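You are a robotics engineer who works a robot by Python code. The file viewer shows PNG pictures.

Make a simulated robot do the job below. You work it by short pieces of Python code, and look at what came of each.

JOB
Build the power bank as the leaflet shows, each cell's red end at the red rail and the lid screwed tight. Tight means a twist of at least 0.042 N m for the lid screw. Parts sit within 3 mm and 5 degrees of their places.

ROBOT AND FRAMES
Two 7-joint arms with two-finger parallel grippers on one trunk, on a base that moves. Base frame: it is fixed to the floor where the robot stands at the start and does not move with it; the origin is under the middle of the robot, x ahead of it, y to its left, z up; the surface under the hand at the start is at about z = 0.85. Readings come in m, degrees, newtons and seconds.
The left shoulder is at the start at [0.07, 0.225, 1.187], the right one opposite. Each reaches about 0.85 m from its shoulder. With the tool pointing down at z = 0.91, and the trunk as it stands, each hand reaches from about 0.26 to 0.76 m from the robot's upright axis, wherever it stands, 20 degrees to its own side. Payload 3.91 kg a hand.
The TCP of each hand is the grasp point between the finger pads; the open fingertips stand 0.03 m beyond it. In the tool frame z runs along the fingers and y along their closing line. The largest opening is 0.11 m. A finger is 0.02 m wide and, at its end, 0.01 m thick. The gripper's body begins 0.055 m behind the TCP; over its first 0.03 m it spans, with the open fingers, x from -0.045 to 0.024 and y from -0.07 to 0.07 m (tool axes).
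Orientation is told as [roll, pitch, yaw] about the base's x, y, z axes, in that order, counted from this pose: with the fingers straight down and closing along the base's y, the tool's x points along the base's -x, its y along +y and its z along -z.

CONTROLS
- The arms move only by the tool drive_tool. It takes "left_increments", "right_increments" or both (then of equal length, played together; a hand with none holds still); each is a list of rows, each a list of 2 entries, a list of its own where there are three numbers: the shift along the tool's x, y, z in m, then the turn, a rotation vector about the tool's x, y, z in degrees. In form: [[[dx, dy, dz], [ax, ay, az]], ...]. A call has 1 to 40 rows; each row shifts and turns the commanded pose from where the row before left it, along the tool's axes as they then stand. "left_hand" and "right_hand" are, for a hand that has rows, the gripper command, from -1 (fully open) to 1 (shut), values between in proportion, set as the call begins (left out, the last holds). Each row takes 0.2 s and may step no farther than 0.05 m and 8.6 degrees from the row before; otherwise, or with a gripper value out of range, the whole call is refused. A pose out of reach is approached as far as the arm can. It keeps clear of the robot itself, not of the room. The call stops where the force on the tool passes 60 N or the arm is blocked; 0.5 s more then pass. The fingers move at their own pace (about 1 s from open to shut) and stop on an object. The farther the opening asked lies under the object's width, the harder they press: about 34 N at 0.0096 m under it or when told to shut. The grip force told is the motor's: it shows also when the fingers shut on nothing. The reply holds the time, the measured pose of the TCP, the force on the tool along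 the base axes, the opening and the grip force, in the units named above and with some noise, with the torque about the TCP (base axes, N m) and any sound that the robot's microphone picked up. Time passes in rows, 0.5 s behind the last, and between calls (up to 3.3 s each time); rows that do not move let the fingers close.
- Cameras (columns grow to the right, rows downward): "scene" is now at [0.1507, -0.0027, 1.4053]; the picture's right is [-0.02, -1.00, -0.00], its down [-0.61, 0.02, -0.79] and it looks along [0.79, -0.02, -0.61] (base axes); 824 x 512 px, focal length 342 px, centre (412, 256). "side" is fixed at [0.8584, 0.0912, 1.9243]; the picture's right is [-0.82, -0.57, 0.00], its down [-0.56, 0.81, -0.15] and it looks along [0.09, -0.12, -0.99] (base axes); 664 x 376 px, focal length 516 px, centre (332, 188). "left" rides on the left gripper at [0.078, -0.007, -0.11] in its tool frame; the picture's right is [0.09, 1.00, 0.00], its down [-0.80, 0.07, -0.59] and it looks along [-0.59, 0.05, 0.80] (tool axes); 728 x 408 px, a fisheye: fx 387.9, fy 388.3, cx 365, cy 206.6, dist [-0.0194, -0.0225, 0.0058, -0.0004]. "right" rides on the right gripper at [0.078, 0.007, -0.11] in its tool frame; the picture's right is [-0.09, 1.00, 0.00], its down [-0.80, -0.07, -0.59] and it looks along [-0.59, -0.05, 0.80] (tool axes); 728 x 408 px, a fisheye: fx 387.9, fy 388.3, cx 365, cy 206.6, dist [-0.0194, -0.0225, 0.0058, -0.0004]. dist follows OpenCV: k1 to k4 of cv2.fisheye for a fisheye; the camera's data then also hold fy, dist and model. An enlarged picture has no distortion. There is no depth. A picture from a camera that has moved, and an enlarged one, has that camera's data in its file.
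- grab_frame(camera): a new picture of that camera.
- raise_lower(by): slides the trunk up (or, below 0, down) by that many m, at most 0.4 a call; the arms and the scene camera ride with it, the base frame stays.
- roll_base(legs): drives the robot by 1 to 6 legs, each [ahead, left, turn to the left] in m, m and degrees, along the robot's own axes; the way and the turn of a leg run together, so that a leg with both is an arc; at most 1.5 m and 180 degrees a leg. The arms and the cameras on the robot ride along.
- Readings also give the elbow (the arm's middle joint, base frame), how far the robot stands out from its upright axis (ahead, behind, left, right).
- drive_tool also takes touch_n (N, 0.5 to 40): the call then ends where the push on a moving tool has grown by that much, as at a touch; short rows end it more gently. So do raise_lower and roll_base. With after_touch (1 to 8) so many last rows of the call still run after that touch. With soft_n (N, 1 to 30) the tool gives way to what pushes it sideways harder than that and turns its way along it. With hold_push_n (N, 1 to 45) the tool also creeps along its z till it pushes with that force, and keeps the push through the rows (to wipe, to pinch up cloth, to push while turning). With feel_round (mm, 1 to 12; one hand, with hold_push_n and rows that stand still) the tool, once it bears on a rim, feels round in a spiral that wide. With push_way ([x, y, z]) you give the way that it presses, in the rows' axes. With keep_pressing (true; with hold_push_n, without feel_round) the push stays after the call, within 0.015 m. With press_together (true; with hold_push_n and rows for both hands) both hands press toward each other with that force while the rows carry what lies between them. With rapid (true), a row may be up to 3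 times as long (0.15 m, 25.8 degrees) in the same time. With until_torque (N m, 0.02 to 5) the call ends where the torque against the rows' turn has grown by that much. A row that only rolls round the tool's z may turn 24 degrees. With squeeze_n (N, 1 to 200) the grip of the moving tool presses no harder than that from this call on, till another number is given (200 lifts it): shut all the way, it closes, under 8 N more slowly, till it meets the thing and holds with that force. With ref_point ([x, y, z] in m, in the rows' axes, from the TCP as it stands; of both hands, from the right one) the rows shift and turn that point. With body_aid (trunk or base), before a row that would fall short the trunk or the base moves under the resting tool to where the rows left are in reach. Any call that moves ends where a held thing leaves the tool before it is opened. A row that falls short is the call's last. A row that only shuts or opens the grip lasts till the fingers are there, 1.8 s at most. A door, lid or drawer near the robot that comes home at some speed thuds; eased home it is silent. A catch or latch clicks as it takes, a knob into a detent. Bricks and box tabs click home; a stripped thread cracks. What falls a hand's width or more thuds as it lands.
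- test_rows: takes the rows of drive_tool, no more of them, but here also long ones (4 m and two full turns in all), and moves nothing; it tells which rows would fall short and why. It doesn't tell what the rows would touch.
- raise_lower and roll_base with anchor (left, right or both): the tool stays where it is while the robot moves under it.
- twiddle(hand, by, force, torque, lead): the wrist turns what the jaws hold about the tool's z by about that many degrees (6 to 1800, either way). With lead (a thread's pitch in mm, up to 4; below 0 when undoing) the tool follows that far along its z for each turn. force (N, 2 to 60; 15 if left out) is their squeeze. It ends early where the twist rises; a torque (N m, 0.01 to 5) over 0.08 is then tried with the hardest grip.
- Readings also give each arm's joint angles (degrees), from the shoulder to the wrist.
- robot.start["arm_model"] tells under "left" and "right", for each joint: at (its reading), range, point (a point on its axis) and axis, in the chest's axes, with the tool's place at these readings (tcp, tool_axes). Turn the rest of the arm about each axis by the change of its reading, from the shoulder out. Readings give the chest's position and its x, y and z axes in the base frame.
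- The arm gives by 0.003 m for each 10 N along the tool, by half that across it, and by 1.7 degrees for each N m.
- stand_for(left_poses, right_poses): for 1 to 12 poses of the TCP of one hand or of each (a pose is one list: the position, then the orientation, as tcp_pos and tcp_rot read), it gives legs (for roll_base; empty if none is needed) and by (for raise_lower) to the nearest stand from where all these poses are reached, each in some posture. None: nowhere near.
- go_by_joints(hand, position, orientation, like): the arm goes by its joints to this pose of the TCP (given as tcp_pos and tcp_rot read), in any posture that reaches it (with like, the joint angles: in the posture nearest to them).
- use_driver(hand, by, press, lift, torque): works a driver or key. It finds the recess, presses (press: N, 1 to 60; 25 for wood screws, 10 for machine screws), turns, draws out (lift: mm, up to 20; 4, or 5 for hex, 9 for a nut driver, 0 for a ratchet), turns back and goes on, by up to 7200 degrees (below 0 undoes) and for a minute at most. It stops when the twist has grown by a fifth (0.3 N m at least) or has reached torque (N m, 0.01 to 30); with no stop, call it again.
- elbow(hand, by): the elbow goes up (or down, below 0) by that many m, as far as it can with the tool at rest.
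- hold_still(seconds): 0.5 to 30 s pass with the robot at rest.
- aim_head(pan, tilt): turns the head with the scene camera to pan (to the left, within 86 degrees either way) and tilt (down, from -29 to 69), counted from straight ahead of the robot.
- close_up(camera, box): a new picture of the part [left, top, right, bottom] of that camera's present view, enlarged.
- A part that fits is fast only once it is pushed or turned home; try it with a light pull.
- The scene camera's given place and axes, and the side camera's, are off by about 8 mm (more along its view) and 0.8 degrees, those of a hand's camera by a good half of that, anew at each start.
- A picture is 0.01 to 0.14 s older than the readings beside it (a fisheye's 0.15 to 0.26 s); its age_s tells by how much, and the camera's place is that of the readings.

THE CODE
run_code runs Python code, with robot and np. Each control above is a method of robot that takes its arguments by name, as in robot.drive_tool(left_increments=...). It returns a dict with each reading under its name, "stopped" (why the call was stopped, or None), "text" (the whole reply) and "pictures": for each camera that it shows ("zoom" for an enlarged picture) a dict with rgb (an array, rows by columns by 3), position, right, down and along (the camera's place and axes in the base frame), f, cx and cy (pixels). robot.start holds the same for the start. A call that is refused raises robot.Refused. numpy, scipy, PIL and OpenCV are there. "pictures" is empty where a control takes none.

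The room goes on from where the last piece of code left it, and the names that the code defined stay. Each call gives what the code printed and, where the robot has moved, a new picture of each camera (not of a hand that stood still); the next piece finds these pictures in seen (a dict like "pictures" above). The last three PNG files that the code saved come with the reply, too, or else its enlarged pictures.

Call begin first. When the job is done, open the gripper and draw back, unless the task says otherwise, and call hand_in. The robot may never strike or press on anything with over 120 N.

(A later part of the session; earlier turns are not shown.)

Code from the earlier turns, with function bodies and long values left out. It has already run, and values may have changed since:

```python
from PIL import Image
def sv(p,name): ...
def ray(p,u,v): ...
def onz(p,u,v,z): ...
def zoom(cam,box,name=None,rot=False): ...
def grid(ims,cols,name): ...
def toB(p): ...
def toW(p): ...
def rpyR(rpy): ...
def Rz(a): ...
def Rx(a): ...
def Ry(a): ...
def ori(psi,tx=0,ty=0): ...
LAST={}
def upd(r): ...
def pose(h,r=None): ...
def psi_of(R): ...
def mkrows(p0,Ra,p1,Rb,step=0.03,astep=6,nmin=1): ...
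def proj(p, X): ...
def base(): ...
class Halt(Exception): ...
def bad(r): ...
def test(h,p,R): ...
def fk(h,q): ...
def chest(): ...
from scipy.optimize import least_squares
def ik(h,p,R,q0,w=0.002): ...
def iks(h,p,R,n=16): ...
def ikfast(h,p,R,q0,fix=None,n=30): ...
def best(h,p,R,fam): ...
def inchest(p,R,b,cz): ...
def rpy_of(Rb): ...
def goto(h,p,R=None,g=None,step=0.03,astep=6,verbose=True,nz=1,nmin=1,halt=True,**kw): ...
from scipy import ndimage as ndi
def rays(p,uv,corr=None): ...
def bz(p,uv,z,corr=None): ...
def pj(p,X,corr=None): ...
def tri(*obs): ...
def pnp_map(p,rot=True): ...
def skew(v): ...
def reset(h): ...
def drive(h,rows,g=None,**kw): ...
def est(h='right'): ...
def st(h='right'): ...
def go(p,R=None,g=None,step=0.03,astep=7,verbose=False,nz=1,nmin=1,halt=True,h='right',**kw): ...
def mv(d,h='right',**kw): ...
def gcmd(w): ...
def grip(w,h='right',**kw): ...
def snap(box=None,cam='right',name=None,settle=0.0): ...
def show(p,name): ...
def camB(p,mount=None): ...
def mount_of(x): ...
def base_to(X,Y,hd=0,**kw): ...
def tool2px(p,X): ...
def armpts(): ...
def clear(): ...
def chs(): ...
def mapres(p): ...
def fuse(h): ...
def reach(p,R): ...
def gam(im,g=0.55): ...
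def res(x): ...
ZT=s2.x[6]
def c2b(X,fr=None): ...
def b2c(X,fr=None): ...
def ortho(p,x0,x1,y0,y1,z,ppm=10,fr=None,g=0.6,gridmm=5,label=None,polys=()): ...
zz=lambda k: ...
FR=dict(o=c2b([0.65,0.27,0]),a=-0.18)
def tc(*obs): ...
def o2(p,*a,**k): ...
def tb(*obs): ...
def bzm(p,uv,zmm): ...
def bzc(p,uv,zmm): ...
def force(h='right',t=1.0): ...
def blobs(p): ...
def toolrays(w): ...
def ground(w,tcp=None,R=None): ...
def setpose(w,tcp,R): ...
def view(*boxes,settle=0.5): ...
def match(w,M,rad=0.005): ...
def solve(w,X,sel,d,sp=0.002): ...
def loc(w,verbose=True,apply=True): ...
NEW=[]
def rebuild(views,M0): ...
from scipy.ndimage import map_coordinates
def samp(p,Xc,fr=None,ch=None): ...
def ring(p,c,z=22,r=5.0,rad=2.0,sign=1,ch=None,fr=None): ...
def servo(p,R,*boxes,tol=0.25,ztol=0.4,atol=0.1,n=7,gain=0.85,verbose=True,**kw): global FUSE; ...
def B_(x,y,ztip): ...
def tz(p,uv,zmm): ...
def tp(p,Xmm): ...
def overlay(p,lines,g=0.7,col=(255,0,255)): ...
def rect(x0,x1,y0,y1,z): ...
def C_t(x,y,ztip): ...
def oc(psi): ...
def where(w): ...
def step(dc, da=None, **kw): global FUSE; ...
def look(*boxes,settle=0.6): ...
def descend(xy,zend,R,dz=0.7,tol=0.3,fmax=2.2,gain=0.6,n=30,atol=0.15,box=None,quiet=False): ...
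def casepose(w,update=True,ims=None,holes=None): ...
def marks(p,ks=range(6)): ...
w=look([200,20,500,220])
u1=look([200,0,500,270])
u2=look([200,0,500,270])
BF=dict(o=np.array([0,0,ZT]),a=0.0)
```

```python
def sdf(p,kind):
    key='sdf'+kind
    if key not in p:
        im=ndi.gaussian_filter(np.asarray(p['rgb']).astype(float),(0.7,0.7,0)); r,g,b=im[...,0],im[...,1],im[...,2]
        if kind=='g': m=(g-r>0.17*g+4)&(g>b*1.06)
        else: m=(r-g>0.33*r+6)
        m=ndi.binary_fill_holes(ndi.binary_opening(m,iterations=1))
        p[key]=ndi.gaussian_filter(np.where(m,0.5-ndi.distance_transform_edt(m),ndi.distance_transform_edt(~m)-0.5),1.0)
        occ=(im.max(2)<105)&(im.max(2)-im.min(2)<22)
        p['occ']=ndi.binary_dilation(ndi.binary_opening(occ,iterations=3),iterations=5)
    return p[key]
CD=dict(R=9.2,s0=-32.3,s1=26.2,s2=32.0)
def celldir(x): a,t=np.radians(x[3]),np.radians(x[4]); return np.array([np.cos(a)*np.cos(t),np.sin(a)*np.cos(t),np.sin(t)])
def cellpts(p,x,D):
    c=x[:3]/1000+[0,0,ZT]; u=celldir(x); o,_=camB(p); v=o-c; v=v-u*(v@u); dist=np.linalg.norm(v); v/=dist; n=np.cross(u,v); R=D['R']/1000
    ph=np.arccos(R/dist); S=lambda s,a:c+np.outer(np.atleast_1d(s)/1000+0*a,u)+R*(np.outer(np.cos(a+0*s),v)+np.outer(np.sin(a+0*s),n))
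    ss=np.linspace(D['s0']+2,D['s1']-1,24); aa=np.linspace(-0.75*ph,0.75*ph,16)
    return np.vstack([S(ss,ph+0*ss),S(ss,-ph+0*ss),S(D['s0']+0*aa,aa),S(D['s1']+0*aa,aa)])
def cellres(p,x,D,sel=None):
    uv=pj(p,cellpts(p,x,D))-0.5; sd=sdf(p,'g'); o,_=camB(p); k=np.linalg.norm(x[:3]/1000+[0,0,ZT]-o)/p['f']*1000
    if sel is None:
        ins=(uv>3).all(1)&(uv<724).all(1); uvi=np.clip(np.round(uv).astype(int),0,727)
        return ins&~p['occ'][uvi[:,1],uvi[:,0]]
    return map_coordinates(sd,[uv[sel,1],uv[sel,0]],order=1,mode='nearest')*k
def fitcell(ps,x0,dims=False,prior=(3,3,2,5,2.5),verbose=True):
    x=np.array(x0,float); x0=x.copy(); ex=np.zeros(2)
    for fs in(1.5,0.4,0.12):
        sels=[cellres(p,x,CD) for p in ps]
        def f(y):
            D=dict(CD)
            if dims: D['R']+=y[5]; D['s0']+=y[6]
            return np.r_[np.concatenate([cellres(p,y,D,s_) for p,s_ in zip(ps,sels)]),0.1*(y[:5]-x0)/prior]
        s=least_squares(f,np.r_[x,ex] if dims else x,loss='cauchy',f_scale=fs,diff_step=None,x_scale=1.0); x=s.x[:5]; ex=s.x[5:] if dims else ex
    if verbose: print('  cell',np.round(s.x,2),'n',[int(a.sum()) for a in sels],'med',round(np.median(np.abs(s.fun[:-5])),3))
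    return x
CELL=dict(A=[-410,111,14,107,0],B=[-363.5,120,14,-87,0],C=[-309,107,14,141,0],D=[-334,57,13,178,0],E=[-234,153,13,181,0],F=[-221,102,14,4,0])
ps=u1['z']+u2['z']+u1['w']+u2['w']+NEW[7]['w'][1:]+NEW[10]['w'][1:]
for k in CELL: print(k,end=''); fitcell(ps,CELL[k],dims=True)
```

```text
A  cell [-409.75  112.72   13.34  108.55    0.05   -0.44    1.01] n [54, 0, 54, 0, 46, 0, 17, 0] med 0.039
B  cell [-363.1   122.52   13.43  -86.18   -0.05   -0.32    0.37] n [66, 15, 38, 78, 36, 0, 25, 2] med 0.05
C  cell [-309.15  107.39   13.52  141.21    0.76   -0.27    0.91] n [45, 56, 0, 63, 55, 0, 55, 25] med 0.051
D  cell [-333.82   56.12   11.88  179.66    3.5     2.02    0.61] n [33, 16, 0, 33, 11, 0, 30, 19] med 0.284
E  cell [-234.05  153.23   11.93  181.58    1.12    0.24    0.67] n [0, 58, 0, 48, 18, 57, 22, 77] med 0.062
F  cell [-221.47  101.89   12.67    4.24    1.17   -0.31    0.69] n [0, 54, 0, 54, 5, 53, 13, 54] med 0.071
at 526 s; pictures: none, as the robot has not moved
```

```python
CD.update(R=8.92,s0=-31.5)
for k in CELL: print(k,end=''); CELL[k]=fitcell(ps,CELL[k])
CB=[245,15,465,235]
def celllines(x,ss=(-32.5,26.2,32.5),R=9.0):
    c=x[:3]/1000+[0,0,ZT]; u=celldir(x); a=np.cross(u,[0,0,1]);a/=np.linalg.norm(a); b=np.cross(a,u); th=np.linspace(0,2*np.pi,50)
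    return [c+u*s/1000+R/1000*(np.outer(np.cos(th),a)+np.outer(np.sin(th),b)) for s in ss]
def hovercell(k,psi):
    x=CELL[k]; go(B_(x[0],x[1],60),ori(psi),g=gcmd(0.032)); go(B_(x[0],x[1],29),step=0.01)
    w=look(CB); CELL[k]=fitcell(w['z']+ps,x); print(' single',end=''); fitcell(w['z'],CELL[k]); print('  n',w['n'],'clear',clear()); st(); return w
go([-0.36,0.14,0.95],ori(100))
w=hovercell('A',CELL['A'][3]-90); wA=w
z2=snap([290,30,410,150]); z3=snap([290,120,410,240])
grid([overlay(z2,celllines(CELL['A']),g=1),overlay(z3,celllines(CELL['A']),g=1)],2,'a0.png')
```

```text
A  cell [-409.74  112.85   13.07  108.28    0.66] n [54, 0, 54, 0, 46, 0, 18, 0] med 0.044
B  cell [-363.08  122.71   13.49  -86.05    0.82] n [69, 15, 38, 78, 38, 0, 28, 2] med 0.07
C  cell [-309.2   107.42   13.5   141.14    0.96] n [47, 55, 0, 64, 55, 0, 55, 24] med 0.057
D  cell [-334.15   56.68   13.14  175.66    1.81] n [29, 20, 0, 31, 13, 0, 34, 23] med 0.153
E  cell [-233.96  152.92   12.77  181.69    0.78] n [0, 60, 0, 50, 19, 59, 23, 79] med 0.061
F  cell [-221.54  101.94   12.7     4.27    1.23] n [0, 54, 0, 55, 0, 54, 13, 54] med 0.074
  cell [-409.8   112.75   12.86  108.5     0.46] n [55, 55, 0, 55, 0, 46, 0, 18, 0] med 0.055
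 single  cell [-409.76  112.69   12.66  108.97    1.43] n [55] med 0.044
  n 9 clear [np.float64(0.022), np.float64(0.238)]
R p [-412.   113.2  911.3] rd [-0.8 -0.5  0.2] rot [-0.03  0.09 18.44] F [-0.1  0.2 -0.1] open 31.7 grip 0.0 q [  76   88 -109  125  -62  -19  144]
at 535 s; pictures: scene, right, side, a0.png
```

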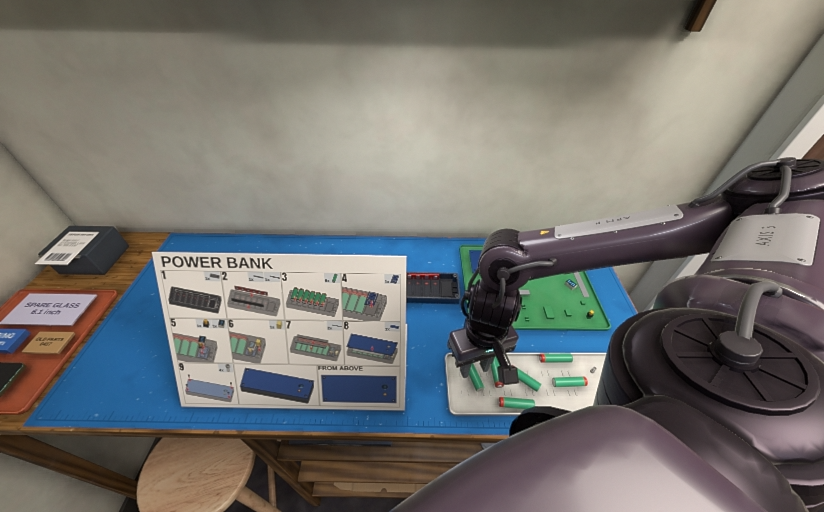

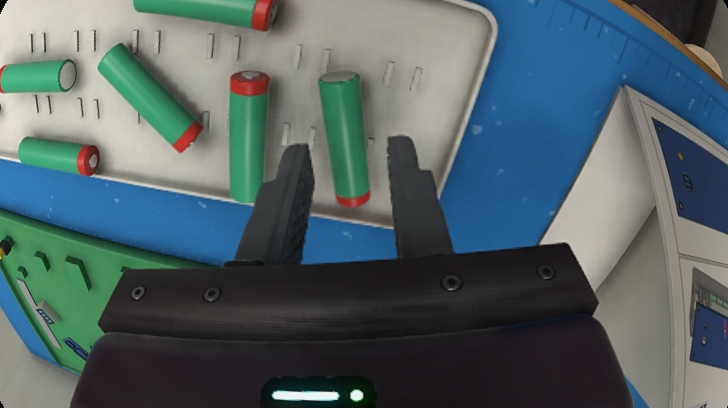

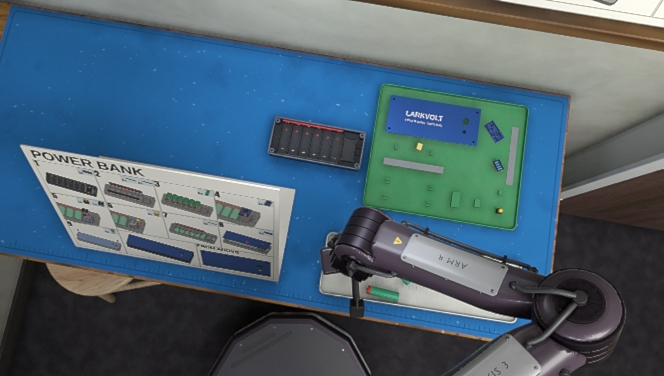

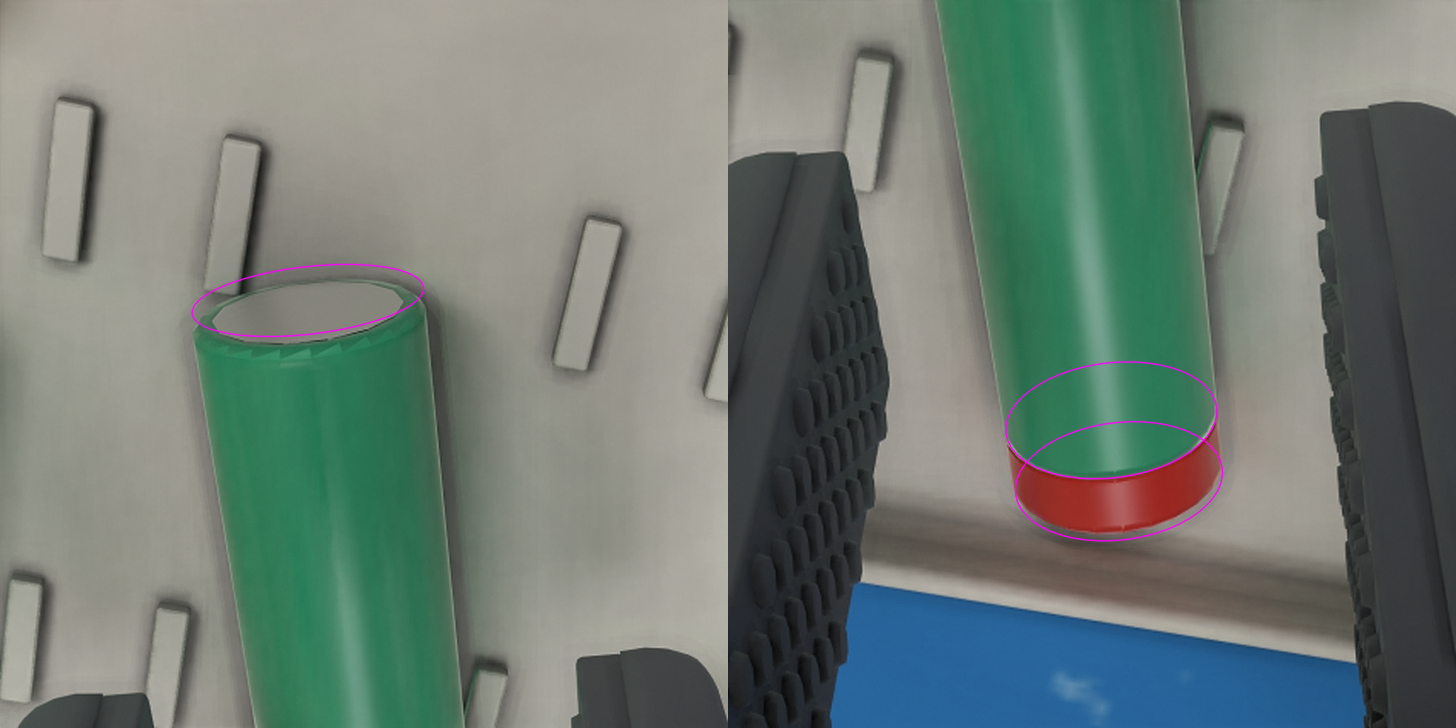

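```python
def sdf(p,kind):
    key='sdf2'+kind
    if key not in p:
        im=ndi.gaussian_filter(np.asarray(p['rgb']).astype(float),(0.7,0.7,0)); r,g,b=im[...,0],im[...,1],im[...,2]
        m=(g-r>0.17*g+4)&(g>b*1.06)
        p[key]=ndi.gaussian_filter(np.where(m,0.5-ndi.distance_transform_edt(m),ndi.distance_transform_edt(~m)-0.5),1.0)
        occ=(im.max(2)<105)&(im.max(2)-im.min(2)<16)
        p['occ']=ndi.binary_dilation(ndi.binary_opening(occ,iterations=3),iterations=5)
    return p[key]
def cellpts(p,x,D):
    c=x[:3]/1000+[0,0,ZT]; u=celldir(x); o,_=camB(p); v=o-c; so=v@u*1000; v=v-u*(v@u); dist=np.linalg.norm(v); v/=dist; n=np.cross(u,v); R=D['R']/1000
    ph=np.arccos(R/dist); S=lambda s,a,R=R:c+np.outer(np.atleast_1d(s)/1000+0*a,u)+R*(np.outer(np.cos(a+0*s),v)+np.outer(np.sin(a+0*s),n))
    ss=np.linspace(D['s0']+2,D['s1']-1,24); aa=np.linspace(-0.75*ph,0.75*ph,16)
    neg=S(D['s0']+0*aa,aa,0.0075) if so<-45 else S(D['s0']+0.5+0*aa,aa,R-0.0002)
    return np.vstack([S(ss,ph+0*ss),S(ss,-ph+0*ss),neg,S(D['s1']+0*aa,aa)])
z4=snap([200,40,320,160]); z5=snap([200,110,320,230])
fitcell([z2,z3]+wA['z']+u1['z'],CELL['A'],dims=True); fitcell([z4,z5]+u1['z']+u2['w'],CELL['B'],dims=True); fitcell(u2['z']+NEW[10]['w'],CELL['E'],dims=True)
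xe=fitcell(u2['z']+NEW[10]['w'],CELL['E']); xb=fitcell([z4,z5]+u1['z']+u2['w'],CELL['B'])
fe=dict(o=np.array([xe[0]/1000,xe[1]/1000,ZT]),a=xe[3])
a=ortho(u2['z'][0],20,38,-12,12,xe[2],20,fr=fe,g=1,gridmm=1*2); b=ortho(u2['z'][0],-38,-20,-12,12,xe[2],20,fr=fe,g=1,gridmm=2)
c=overlay(z4,celllines(xb,(26.2,32.0))+celllines(xb,(33.0,),3.5),g=1)[140:620]
grid([np.hstack([b,a]),c],2,'a0.png'); print(b2c(camB(u2['z'][0])[0],fe))
```

```text
cell [-409.69  112.68   13.27  108.63   -0.34   -0.09   -0.22] n [31, 36, 56, 55] med 0.033
  cell [-363.14  122.28   13.06  -86.16   -0.25   -0.03   -0.31] n [32, 31, 70, 37, 0] med 0.05
  cell [-233.78  153.45   12.81  181.97   -0.86    0.5    -0.12] n [71, 0, 80] med 0.057
  cell [-233.68  153.14   13.5   181.96   -0.45] n [71, 0, 80] med 0.091
  cell [-363.19  122.49   13.18  -86.22    0.14] n [32, 31, 70, 37, 0] med 0.073
[ 20.5747 -38.5983 212.4802]
at 535 s; pictures: a0.png
```

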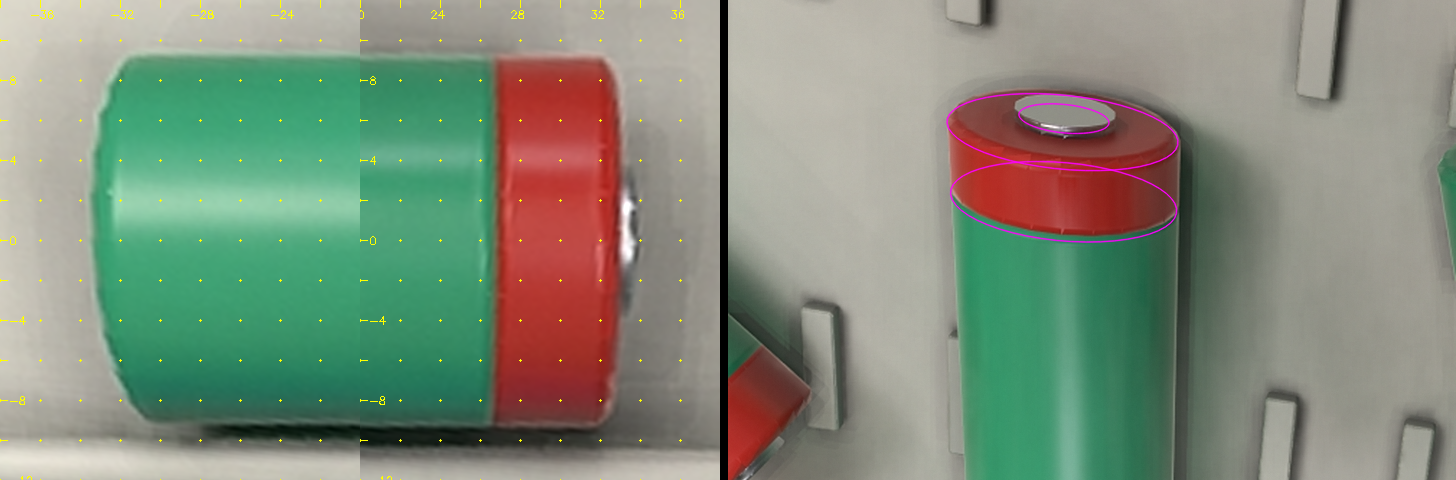

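```python
CD.update(R=8.88,s0=-31.7); SC=0.8
def inhand_cell(x,w):
    c=x[:3]/1000+[0,0,ZT]+celldir(x)*SC/1000; return w['R'].T@(c-w['tcp'])*1000,w['R'].T@celldir(x)
def pickcell(k,psi,below=2.2):
    x=CELL[k]; c=x[:3]+celldir(x)*SC
    go(B_(c[0],c[1],c[2]+7),ori(psi),step=0.004)
    w=look(); go(B_(c[0],c[1],c[2]-below),ori(psi),step=0.003,touch_n=3)
    w=servo(B_(c[0],c[1],c[2]-below),ori(psi),tol=0.7,ztol=0.6,atol=0.4,n=3)
    grip(0,squeeze_n=15); st(); w=look(CB); x=fitcell(w['z'],x,prior=(1,1,0.7,3,1.5)); ih=inhand_cell(x,w); print('  before lift',np.round(ih[0],2),np.round(ih[1],3))
    mv([0,0,8],step=0.003); mv([0,0,42],step=0.012); w=look(CB,[290,30,410,150],[290,120,410,240])
    return w,ih
def refit_inhand(w,ih,prior=(1,1,1,3,2)):
    u=w['R']@ih[1]; c=(w['tcp']+w['R']@ih[0]/1000-[0,0,ZT])*1000-u*SC
    x=fitcell(w['z'],np.r_[c,np.degrees(np.arctan2(u[1],u[0])),np.degrees(np.arcsin(u[2]))],prior=prior); ih=inhand_cell(x,w); print('  in hand',np.round(ih[0],2),np.round(ih[1],3)); return x,ih
CELL['A']=fitcell([z2,z3]+wA['z']+u1['z'],CELL['A'])
w,ih=pickcell('A',CELL['A'][3]-90); x,ih=refit_inhand(w,ih); st()
grid([overlay(z,celllines(x,(-31.7,26.2,32.6)),g=1) for z in w['z'][1:]],2,'a0.png')
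```

```text
cell [-409.7   112.68   13.17  108.6    -0.33] n [31, 36, 56, 55] med 0.037
  servo n 4 [[0.42, 0.61, 0.32, 0.07]]
R p [-410.4  112.8  892.7] rd [-0.6  0.6  1.2] rot [ 0.04  0.05 18.53] F [1.1 0.7 1.4] open 17.1 grip 12.2 q [  73   87 -110  123  -59  -20  142]
  cell [-410.2   112.52   13.57  108.84   -0.24] n [40] med 0.029
  before lift [-0.48  0.01 27.62] [-1.     0.006  0.005]
  cell [-410.    111.9    64.25  108.81   -0.76] n [51, 36, 29] med 0.053
  in hand [-0.05  0.01 26.95] [-1.     0.006  0.014]
R p [-410.2  112.6  943.9] rd [ 0.6 -0.8  0.6] rot [ 0.06 -0.   18.49] F [ 0.7 -0.2 -0.6] open 17.1 grip 11.8 q [  78   92 -104  130  -69  -16  146]
at 544 s; pictures: scene, right, side, a0.png
```

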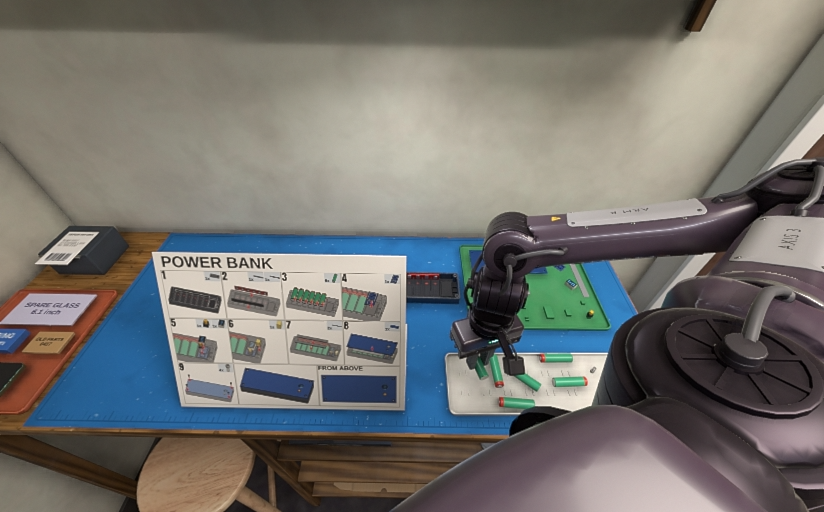

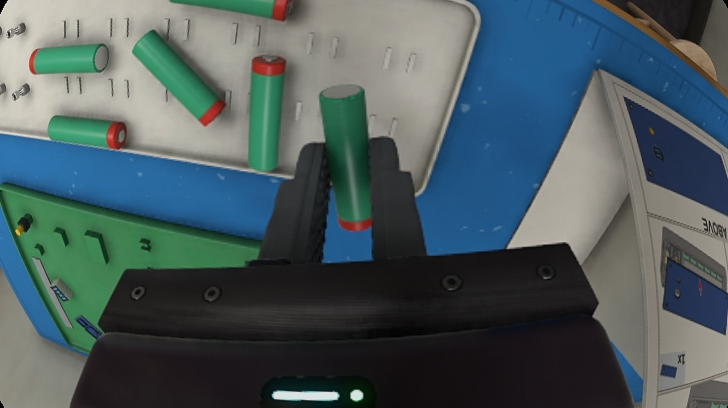

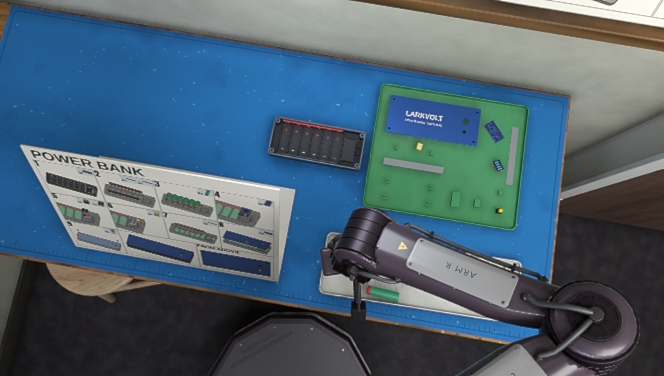

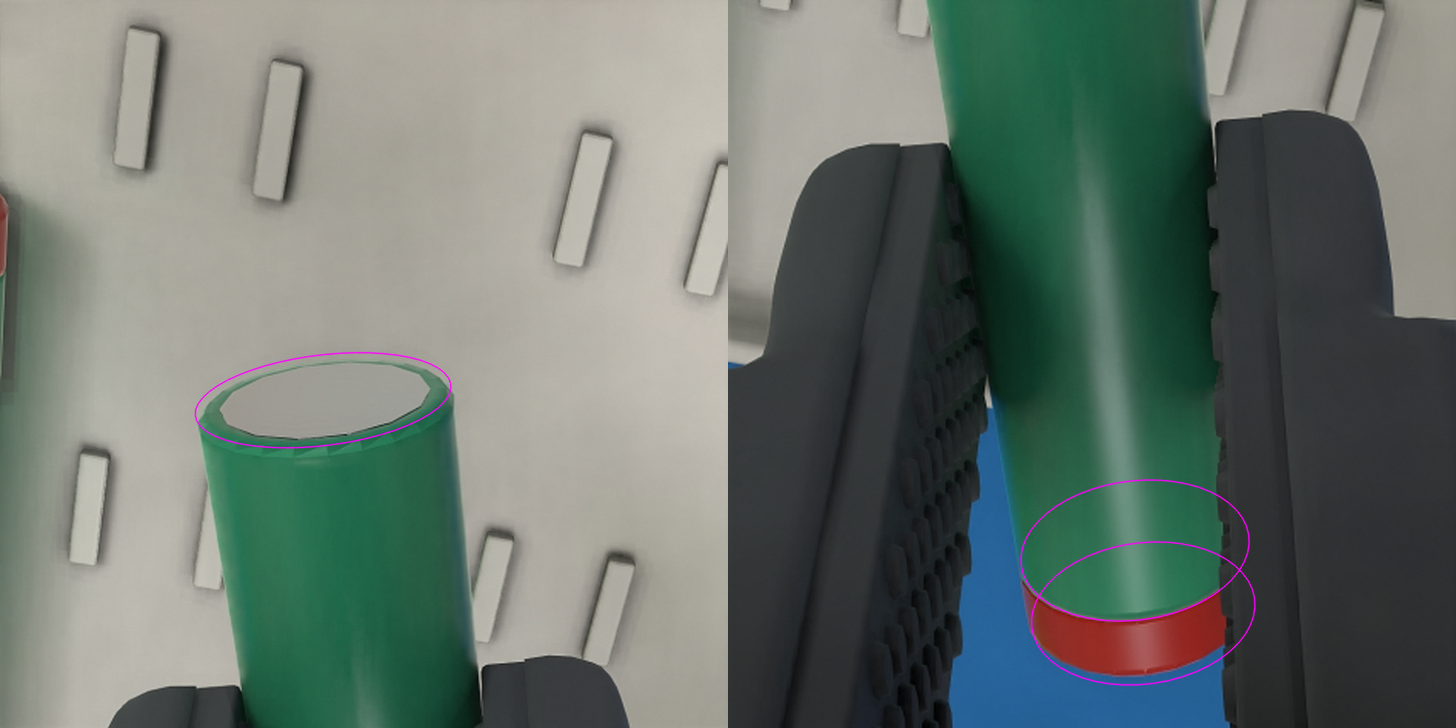

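```python
BAY=[40.3,18.35,-3.6,-25.55,-47.5,-69.45]
def overcase(x,y,psi,z=50):
    p,R=est(); go([max(p[0],-0.41),0.29,0.945],step=0.03); go(C_t(max(x,20),y,max(62,z)),oc(psi)); go(C_t(x,y,z),step=0.02)
ihx=-0.25
overcase(BAY[4],ihx,0)
go(C_t(BAY[4],ihx,30),step=0.005); w=look(CB); print(where(w),clear()); print(marks(w['z'][0]))
w=descend((BAY[4],ihx),11.6,oc(0),dz=1.2,tol=0.5,atol=0.3,box=CB,n=40)
show(w['z'][0],'a0.png')
```

```text
[-49.13  -1.13  29.7    0.07  -0.13   0.17] [np.float64(0.087), np.float64(0.319)]
[[ -3.6  -21.     0.15   0.08]
 [-25.6  -21.     0.09   0.09]
 [-69.6  -21.     0.11   0.12]]
   [-49.1   -1.12  29.77] 0.16 [ 0.2 -0.3 -0.2] 17
   [-47.86  -1.    29.76] 0.17 [-0.3  0.5  0.1] 17
   [-47.53  -0.18  29.82] 0.17 [1.2 0.7 0.3] 17
   [-47.    -0.81  28.26] 0.15 [-0.4 -0.3 -0.2] 17
   [-47.81   0.27  28.32] 0.17 [ 0.7 -0.1 -0.5] 17
   [-47.8    0.24  28.3 ] 0.16 [ 0.4 -0.1 -0.8] 17
   [-46.59   0.38  27.27] 0.16 [ 0.3  0.1 -1. ] 17
   [-47.3   -0.56  27.26] 0.16 [ 0.3  0.3 -0.1] 17
   [-47.13  -0.46  26.26] 0.17 [-0.2 -0.  -0.1] 17
   [-47.44  -0.74  24.83] 0.16 [-0.   0.2 -0.1] 17
   [-48.04  -0.59  23.9 ] 0.17 [ 0.1 -0.4 -1.4] 17
   [-47.74   0.62  23.95] 0.17 [-0.4  0.3 -1. ] 16
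   [-47.41  -0.22  23.91] 0.18 [-0.6  0.3 -0.5] 17
   [-47.1   -0.09  22.87] 0.16 [ 0.5 -0.  -0.3] 17
   [-47.32   0.17  21.36] 0.16 [-0.  -0.3 -1.1] 16
   [-47.03  -0.72  20.35] 0.16 [-0.1  0.4  0.1] 14
   [-47.78  -0.73  19.34] 0.18 [-0.4  0.3 -0.6] 14
   [-48.22  -0.45  17.75] 0.17 [ 0.1 -0.4  0. ] 14
   [-48.18  -0.47  17.73] 0.18 [-0.3 -0.5 -0.6] 14
   [-46.91  -0.33  17.67] 0.16 [ 0.5 -1.8 -0.2] 14
   [-46.96  -0.34  17.71] 0.17 [ 0.2  0.7 -0.6] 14
   [-47.72  -0.28  17.69] 0.17 [ 0.4  0.8 -0.9] 14
   [-48.09   0.12  16.7 ] 0.16 [ 0.1 -0.  -0.5] 14
   [-47.84   0.15  16.72] 0.17 [-0.2  0.3 -0.4] 14
   [-46.4   -0.69  15.72] 0.16 [-0.3  1.  -0.4] 14
   [-47.57  -0.5   15.73] 0.18 [ 0.  -0.2 -1. ] 14
   [-47.37  -0.42  13.67] 0.18 [ 1.2 -0.1 -1.2] 14
   [-47.45   0.72  12.22] 0.16 [-0.1 -0.9 -0.3] 13
   [-47.13  -0.14  12.2 ] 0.16 [-0.1  0.   0.6] 14
   [-48.03  -1.16  11.19] 0.18 [-0.1 -0.  -0.4] 14
at 584 s; pictures: scene, right, side, a0.png
```

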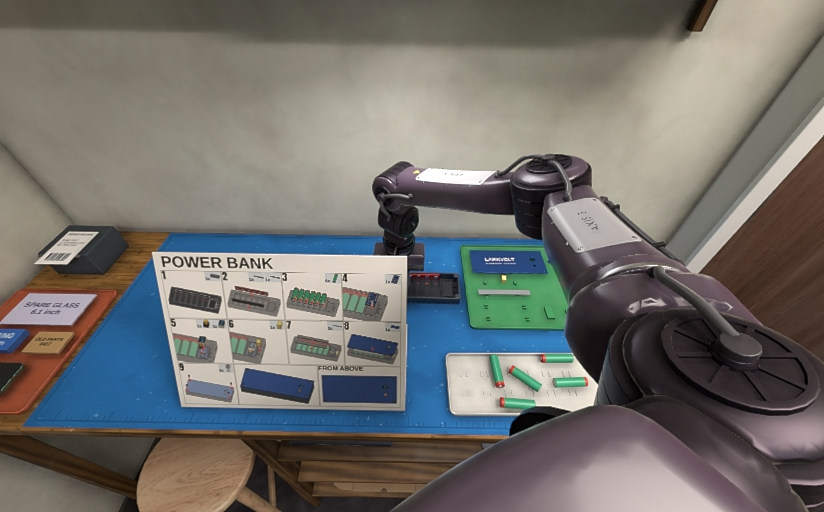

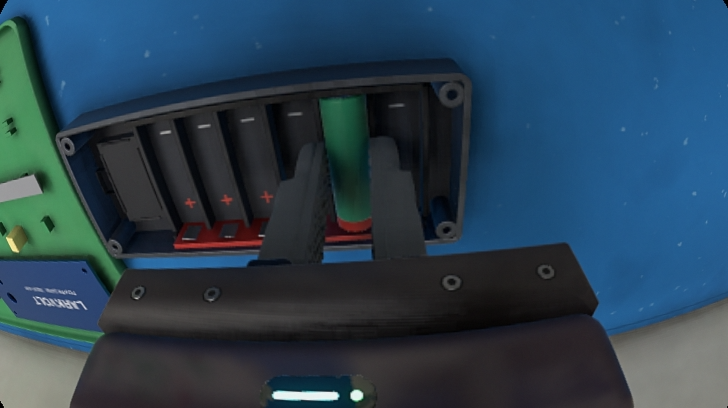

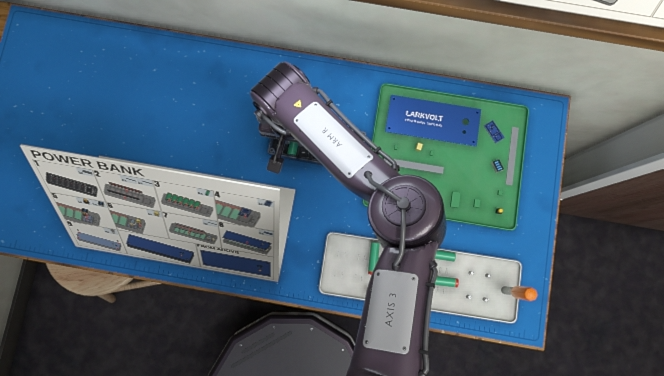

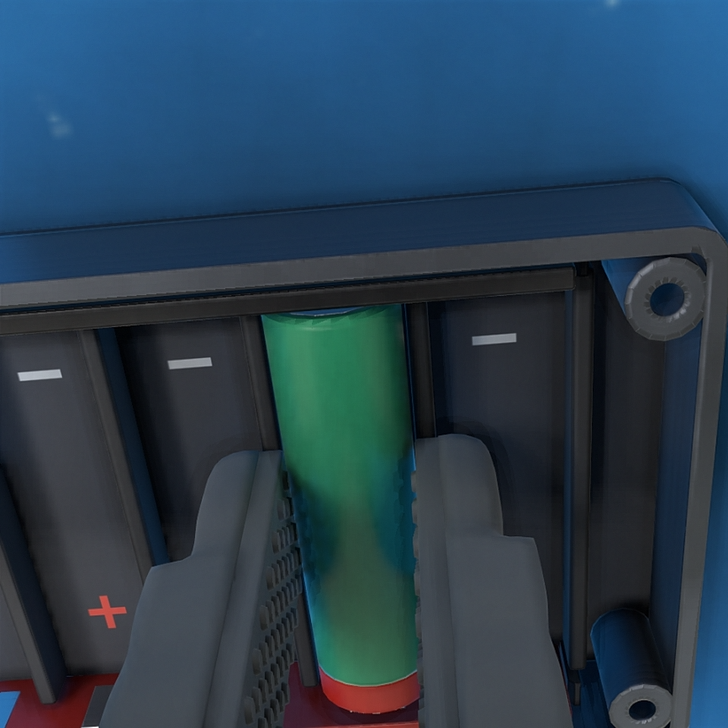

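```python
def release(wd,up=40):
    grip(wd); r=LAST; 
    if 'sound' in r['text'] or 'click' in r['text']: st()
    mv([0,0,12],step=0.004); mv([0,0,up-12],step=0.012)
def checkcell(w,k):
    c=c2b([BAY[k],-SC,11.0]); x=fitcell(w['z'],np.r_[c[:2]*1000,11.0,90+FR['a'],0],prior=(2,2,2,3,3),verbose=False)
    c=b2c(x[:3]/1000+[0,0,ZT]+celldir(x)*SC/1000); print('  bay',k,'cell at',np.round(c-[BAY[k],0,0],2),np.round(x[3:]-[90+FR['a'],0],2)); return x
release(0.023)
go(C_t(BAY[4],12,45),g=gcmd(0.08)); w=look(CB); x=checkcell(w,4); casepose(w,False); print(marks(w['z'][0]))
Image.fromarray(overlay(w['z'][0],celllines(x,(-31.7,26.2,32.6)),g=0.8)).save('a0.png')
```

```text
bay 4 cell at [ 0.18 -0.24 10.63] [ 0.38 -0.46]
  case shift [0.12 0.12] -0.11 n 4 res 0.16
[[ -3.6  -21.     0.15   0.08]
 [-25.6  -21.     0.07   0.08]
 [-69.6   21.     0.22   0.1 ]
 [-69.6  -21.     0.25   0.14]]
at 590 s; pictures: scene, right, side, a0.png
```

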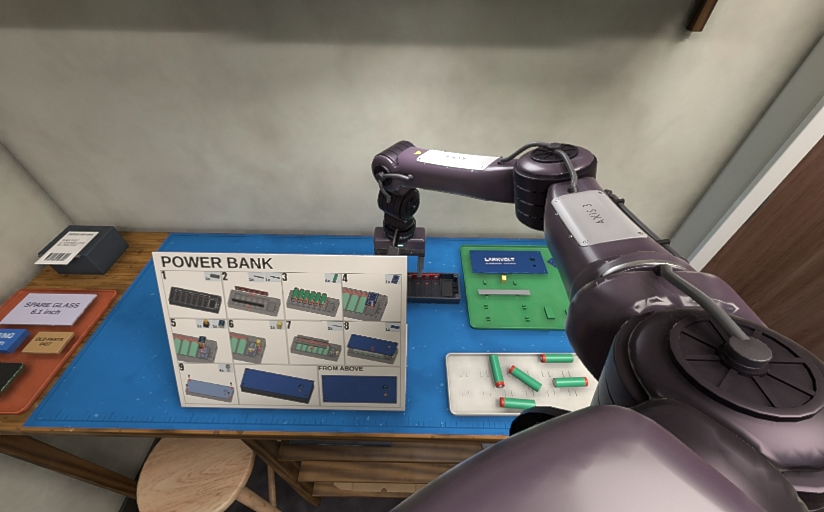

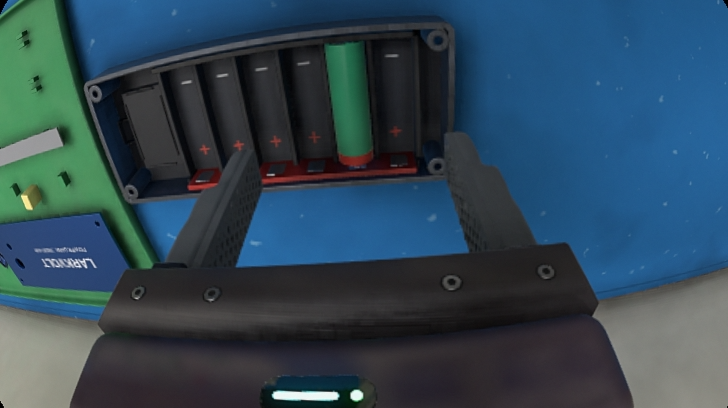

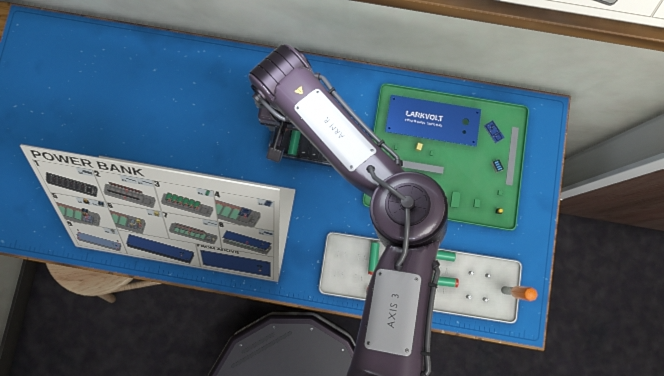

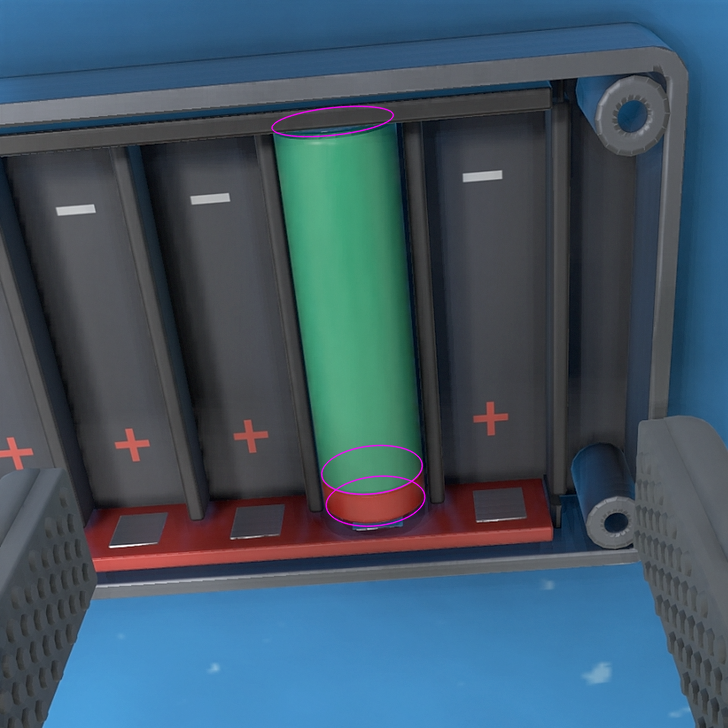

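```python
def turnto(p,psi,**kw):
    # go with the yaw unwrapped through the reachable range
    cur=psi_of(est()[1])[2]; cur=cur+360 if cur<-45 else cur
    if abs(psi-cur)>150: go((est()[0]+np.array(p))/2,ori((psi+cur)/2),nz=0,**kw)
    return go(p,ori(psi),**kw)
def totray(x,y,psi):
    go(est()[0]*[1,1,0]+[0,0,0.95]); go([-0.40,0.30,0.95]); turnto([-0.35,0.21,0.95],psi); go(B_(x,y,60))
def fetchcell(k,psi):
    x=CELL[k]; totray(x[0],x[1],psi); grip(0.032); go(B_(x[0],x[1],30),step=0.01)
    w=look(CB,[290,30,410,150],[290,120,410,240]); print('  n',w['n'],'clear',clear())
    if not w['ok']:
        x=fitcell(w['z'],x,prior=(3,3,0.5,3,1))
    else: x=fitcell(w['z']+ps,x)
    CELL[k]=x; psi=psi+((x[3]-90-psi+90)%180-90)
    w,ih=pickcell(k,psi); x,ih2=refit_inhand(w,ih); st()
    assert 0.0155<LAST['right_opening']<0.0185
    return w,x,((ih[0]+ih2[0]*2)/3,ih2[1])
def placecell(k,ih,zend,psi=0):
    p,R=est(); go([-0.35,0.21,0.945]); turnto([-0.40,0.29,0.945],psi+FR['a']); go(C_t(max(BAY[k],20),0,62)); 
    y=ih[0][0]*(1 if psi==0 else -1); go(C_t(BAY[k],y,40),oc(psi),step=0.02); go(C_t(BAY[k],y,30.5),step=0.004)
    w=servo(C_t(BAY[k],y,30),oc(psi),tol=0.6,ztol=1.5,atol=0.3,n=4,gain=0.6)
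    return descend((BAY[k],y),zend,oc(psi),dz=1.5,tol=0.7,atol=0.3,gain=0.35,box=CB,n=40,quiet=True)
w,x,ih=fetchcell('B',183.8); a=overlay(w['z'][0],celllines(x,(-31.7,26.2,32.6)),g=1)
assert abs(ih[0][0])<2 and 25.5<ih[0][2]<28.6 and abs(ih[1][2])<0.04
w=placecell(2,ih,11.8); grid([a,w['z'][0]['rgb']],2,'a0.png')
```

```text
n 15 clear [np.float64(0.07), np.float64(0.185)]
  cell [-363.11  122.47   13.35  -86.2    -0.34] n [47, 21, 27, 69, 15, 38, 78, 37, 0, 28, 3] med 0.044
R p [-363.5  123.3  903.5] rd [0. 0. 0.] rot [   0.2    0.  -176.2] F [0.4 0.2 0.9] open 32.5 grip 0.2 q [ 62  96 -98 124 -57 -16 -32] STOP: stopped in row 2 (right hand): the force on the tool changed by as much as was asked; the commanded pose now lies on the row's line, as far along as the tool got
    ["stopped in row 2 (right hand): the force on the tool changed by as much as was asked; the commanded pose now lies on the row's line, as far along as the tool got"]
Traceback (most recent call last):
  File "code60", line 23, in <module>
    w,x,ih=fetchcell('B',183.8); a=overlay(w['z'][0],celllines(x,(-31.7,26.2,32.6)),g=1)
           ~~~~~~~~~^^^^^^^^^^^
  File "code60", line 15, in fetchcell
    w,ih=pickcell(k,psi); x,ih2=refit_inhand(w,ih); st()
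         ~~~~~~~~^^^^^^^
  File "code57", line 7, in pickcell
    w=look(); go(B_(c[0],c[1],c[2]-below),ori(psi),step=0.003,touch_n=3)
              ~~^^^^^^^^^^^^^^^^^^^^^^^^^^^^^^^^^^^^^^^^^^^^^^^^^^^^^^^^
  File "code23", line 47, in go
    if bad(r) and halt: raise Halt(r['stopped'])
                        ^^^^^^^^^^^^^^^^^^^^^^^^
Halt: stopped in row 2 (right hand): the force on the tool changed by as much as was asked; the commanded pose now lies on the row's line, as far along as the tool got
at 607 s; pictures: scene, right, side, 1219_zoom.png, 1222_zoom.png, 1223_zoom.png
```

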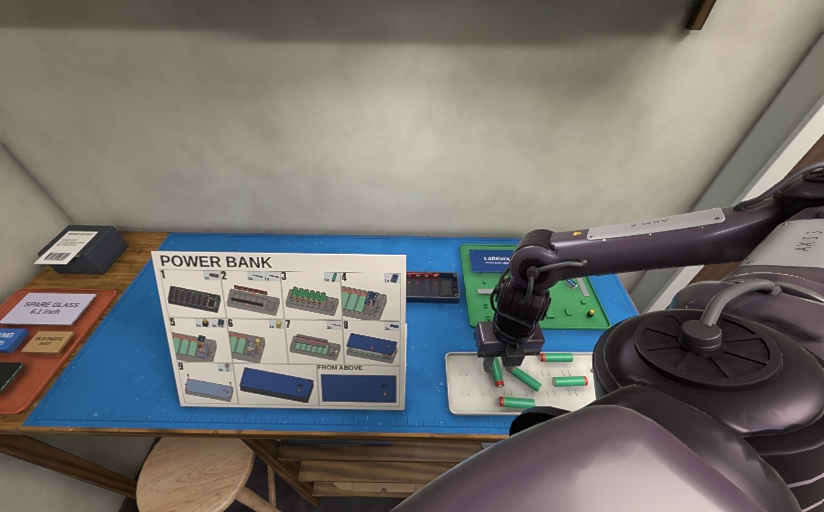

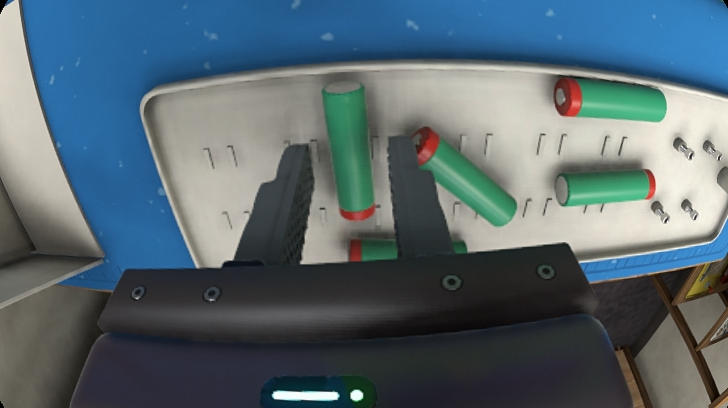

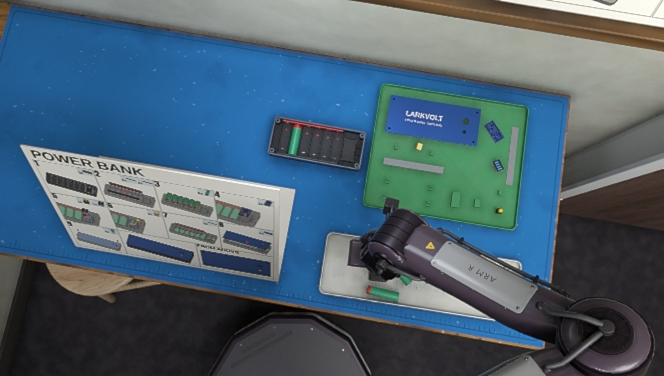

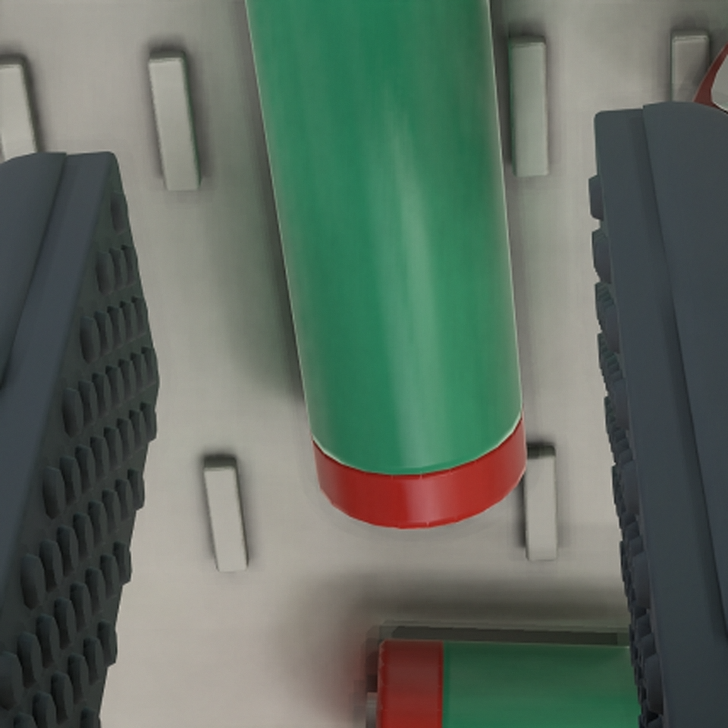

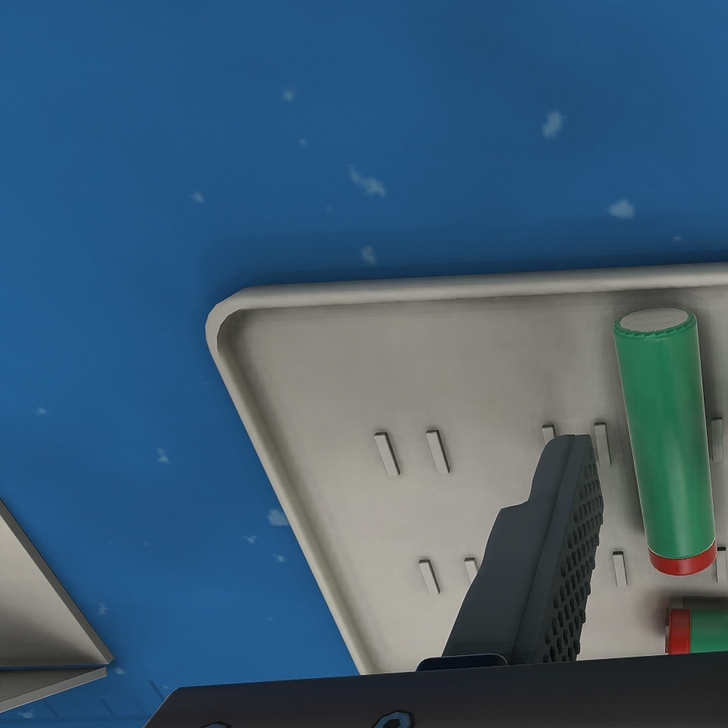

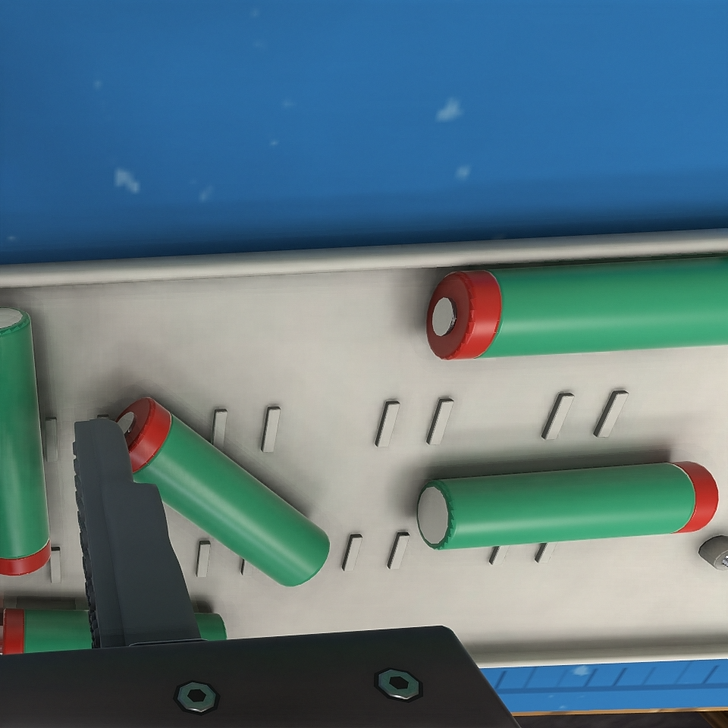

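```python
mv([0,0,35],step=0.01); w=look(CB); ps=w['w']+w['z']+u2['z']+u2['w']+NEW[10]['w'][1:]
for k in 'BC': CELL[k]=fitcell(w['w']+w['z'],CELL[k],prior=(3,3,0.5,5,1))
def fetchcell(k,psi,op=0.028,direct=False):
    x=CELL[k]
    if direct: turnto(B_(x[0],x[1],60),psi)
    else: totray(x[0],x[1],psi)
    grip(op); go(B_(x[0],x[1],30),step=0.01)
    w=look(CB,[290,30,410,150],[290,120,410,240]); print('  n',w['n'],'clear',clear())
    x=fitcell(w['z'],x,prior=(3,3,0.3 if w['ok'] else 1,3,0.7))
    CELL[k]=x; psi=psi+((x[3]-90-psi+90)%180-90)
    w,ih=pickcell(k,psi); x,ih2=refit_inhand(w,ih); st()
    assert 0.0155<LAST['right_opening']<0.0185
    return w,x,((ih[0]+ih2[0]*2)/3,ih2[1])
w,x,ih=fetchcell('C',51,direct=True); a=overlay(w['z'][0],celllines(x,(-31.7,26.2,32.6)),g=1); Image.fromarray(a).save('a0.png')
assert abs(ih[0][0])<2 and 25.5<ih[0][2]<28.6 and abs(ih[1][2])<0.04
w=placecell(2,ih,11.8); grid([a,w['z'][0]['rgb']],2,'a0.png')
```

```text
cell [-363.1   122.51   13.3   -86.22   -0.5 ] n [62, 38, 72] med 0.042
  cell [-308.5   106.33   12.64  140.82   -0.35] n [0, 58, 39] med 0.037
  n 6 clear [np.float64(0.151), np.float64(0.152)]
  cell [-308.92  106.99   13.08  140.7    -0.43] n [75, 29, 32] med 0.036
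  servo n 4 [[0.11, 0.07, -0.29, 0.01]]
R p [-309.7  107.4  893.2] rd [ 0.1 -0.6  0.3] rot [ 0.02 -0.01 50.7 ] F [ 0.3 -0.  -0.1] open 17.2 grip 13.3 q [  65  106 -108  125  -50  -17   90]
  cell [-308.55  106.45   13.66  141.07   -0.43] n [32] med 0.029
  before lift [ 0.51 -0.01 27.22] [-1.     0.006  0.008]
  cell [-308.92  106.7    64.12  141.02   -0.58] n [51, 36, 30] med 0.033
  in hand [ 0.64 -0.03 27.04] [-1.     0.005  0.011]
R p [-310.1  107.6  943.9] rd [ 1.5 -0.6  0.1] rot [ 0.06 -0.06 50.72] F [ 0.3 -0.8 -0.7] open 17.2 grip 13.1 q [  69  113 -101  131  -61  -13   93]
  servo n 17 [[0.25, 1.17, -1.34, -0.29], [0.72, -0.29, -0.31, 0.18], [0.05, 0.12, -0.26, 0.19]]
   end [-3.82  0.57 11.73  0.08 -0.12 -0.2 ] [0.4 0.7 0.3] steps 15
at 653 s; pictures: scene, right, side, a0.png
```

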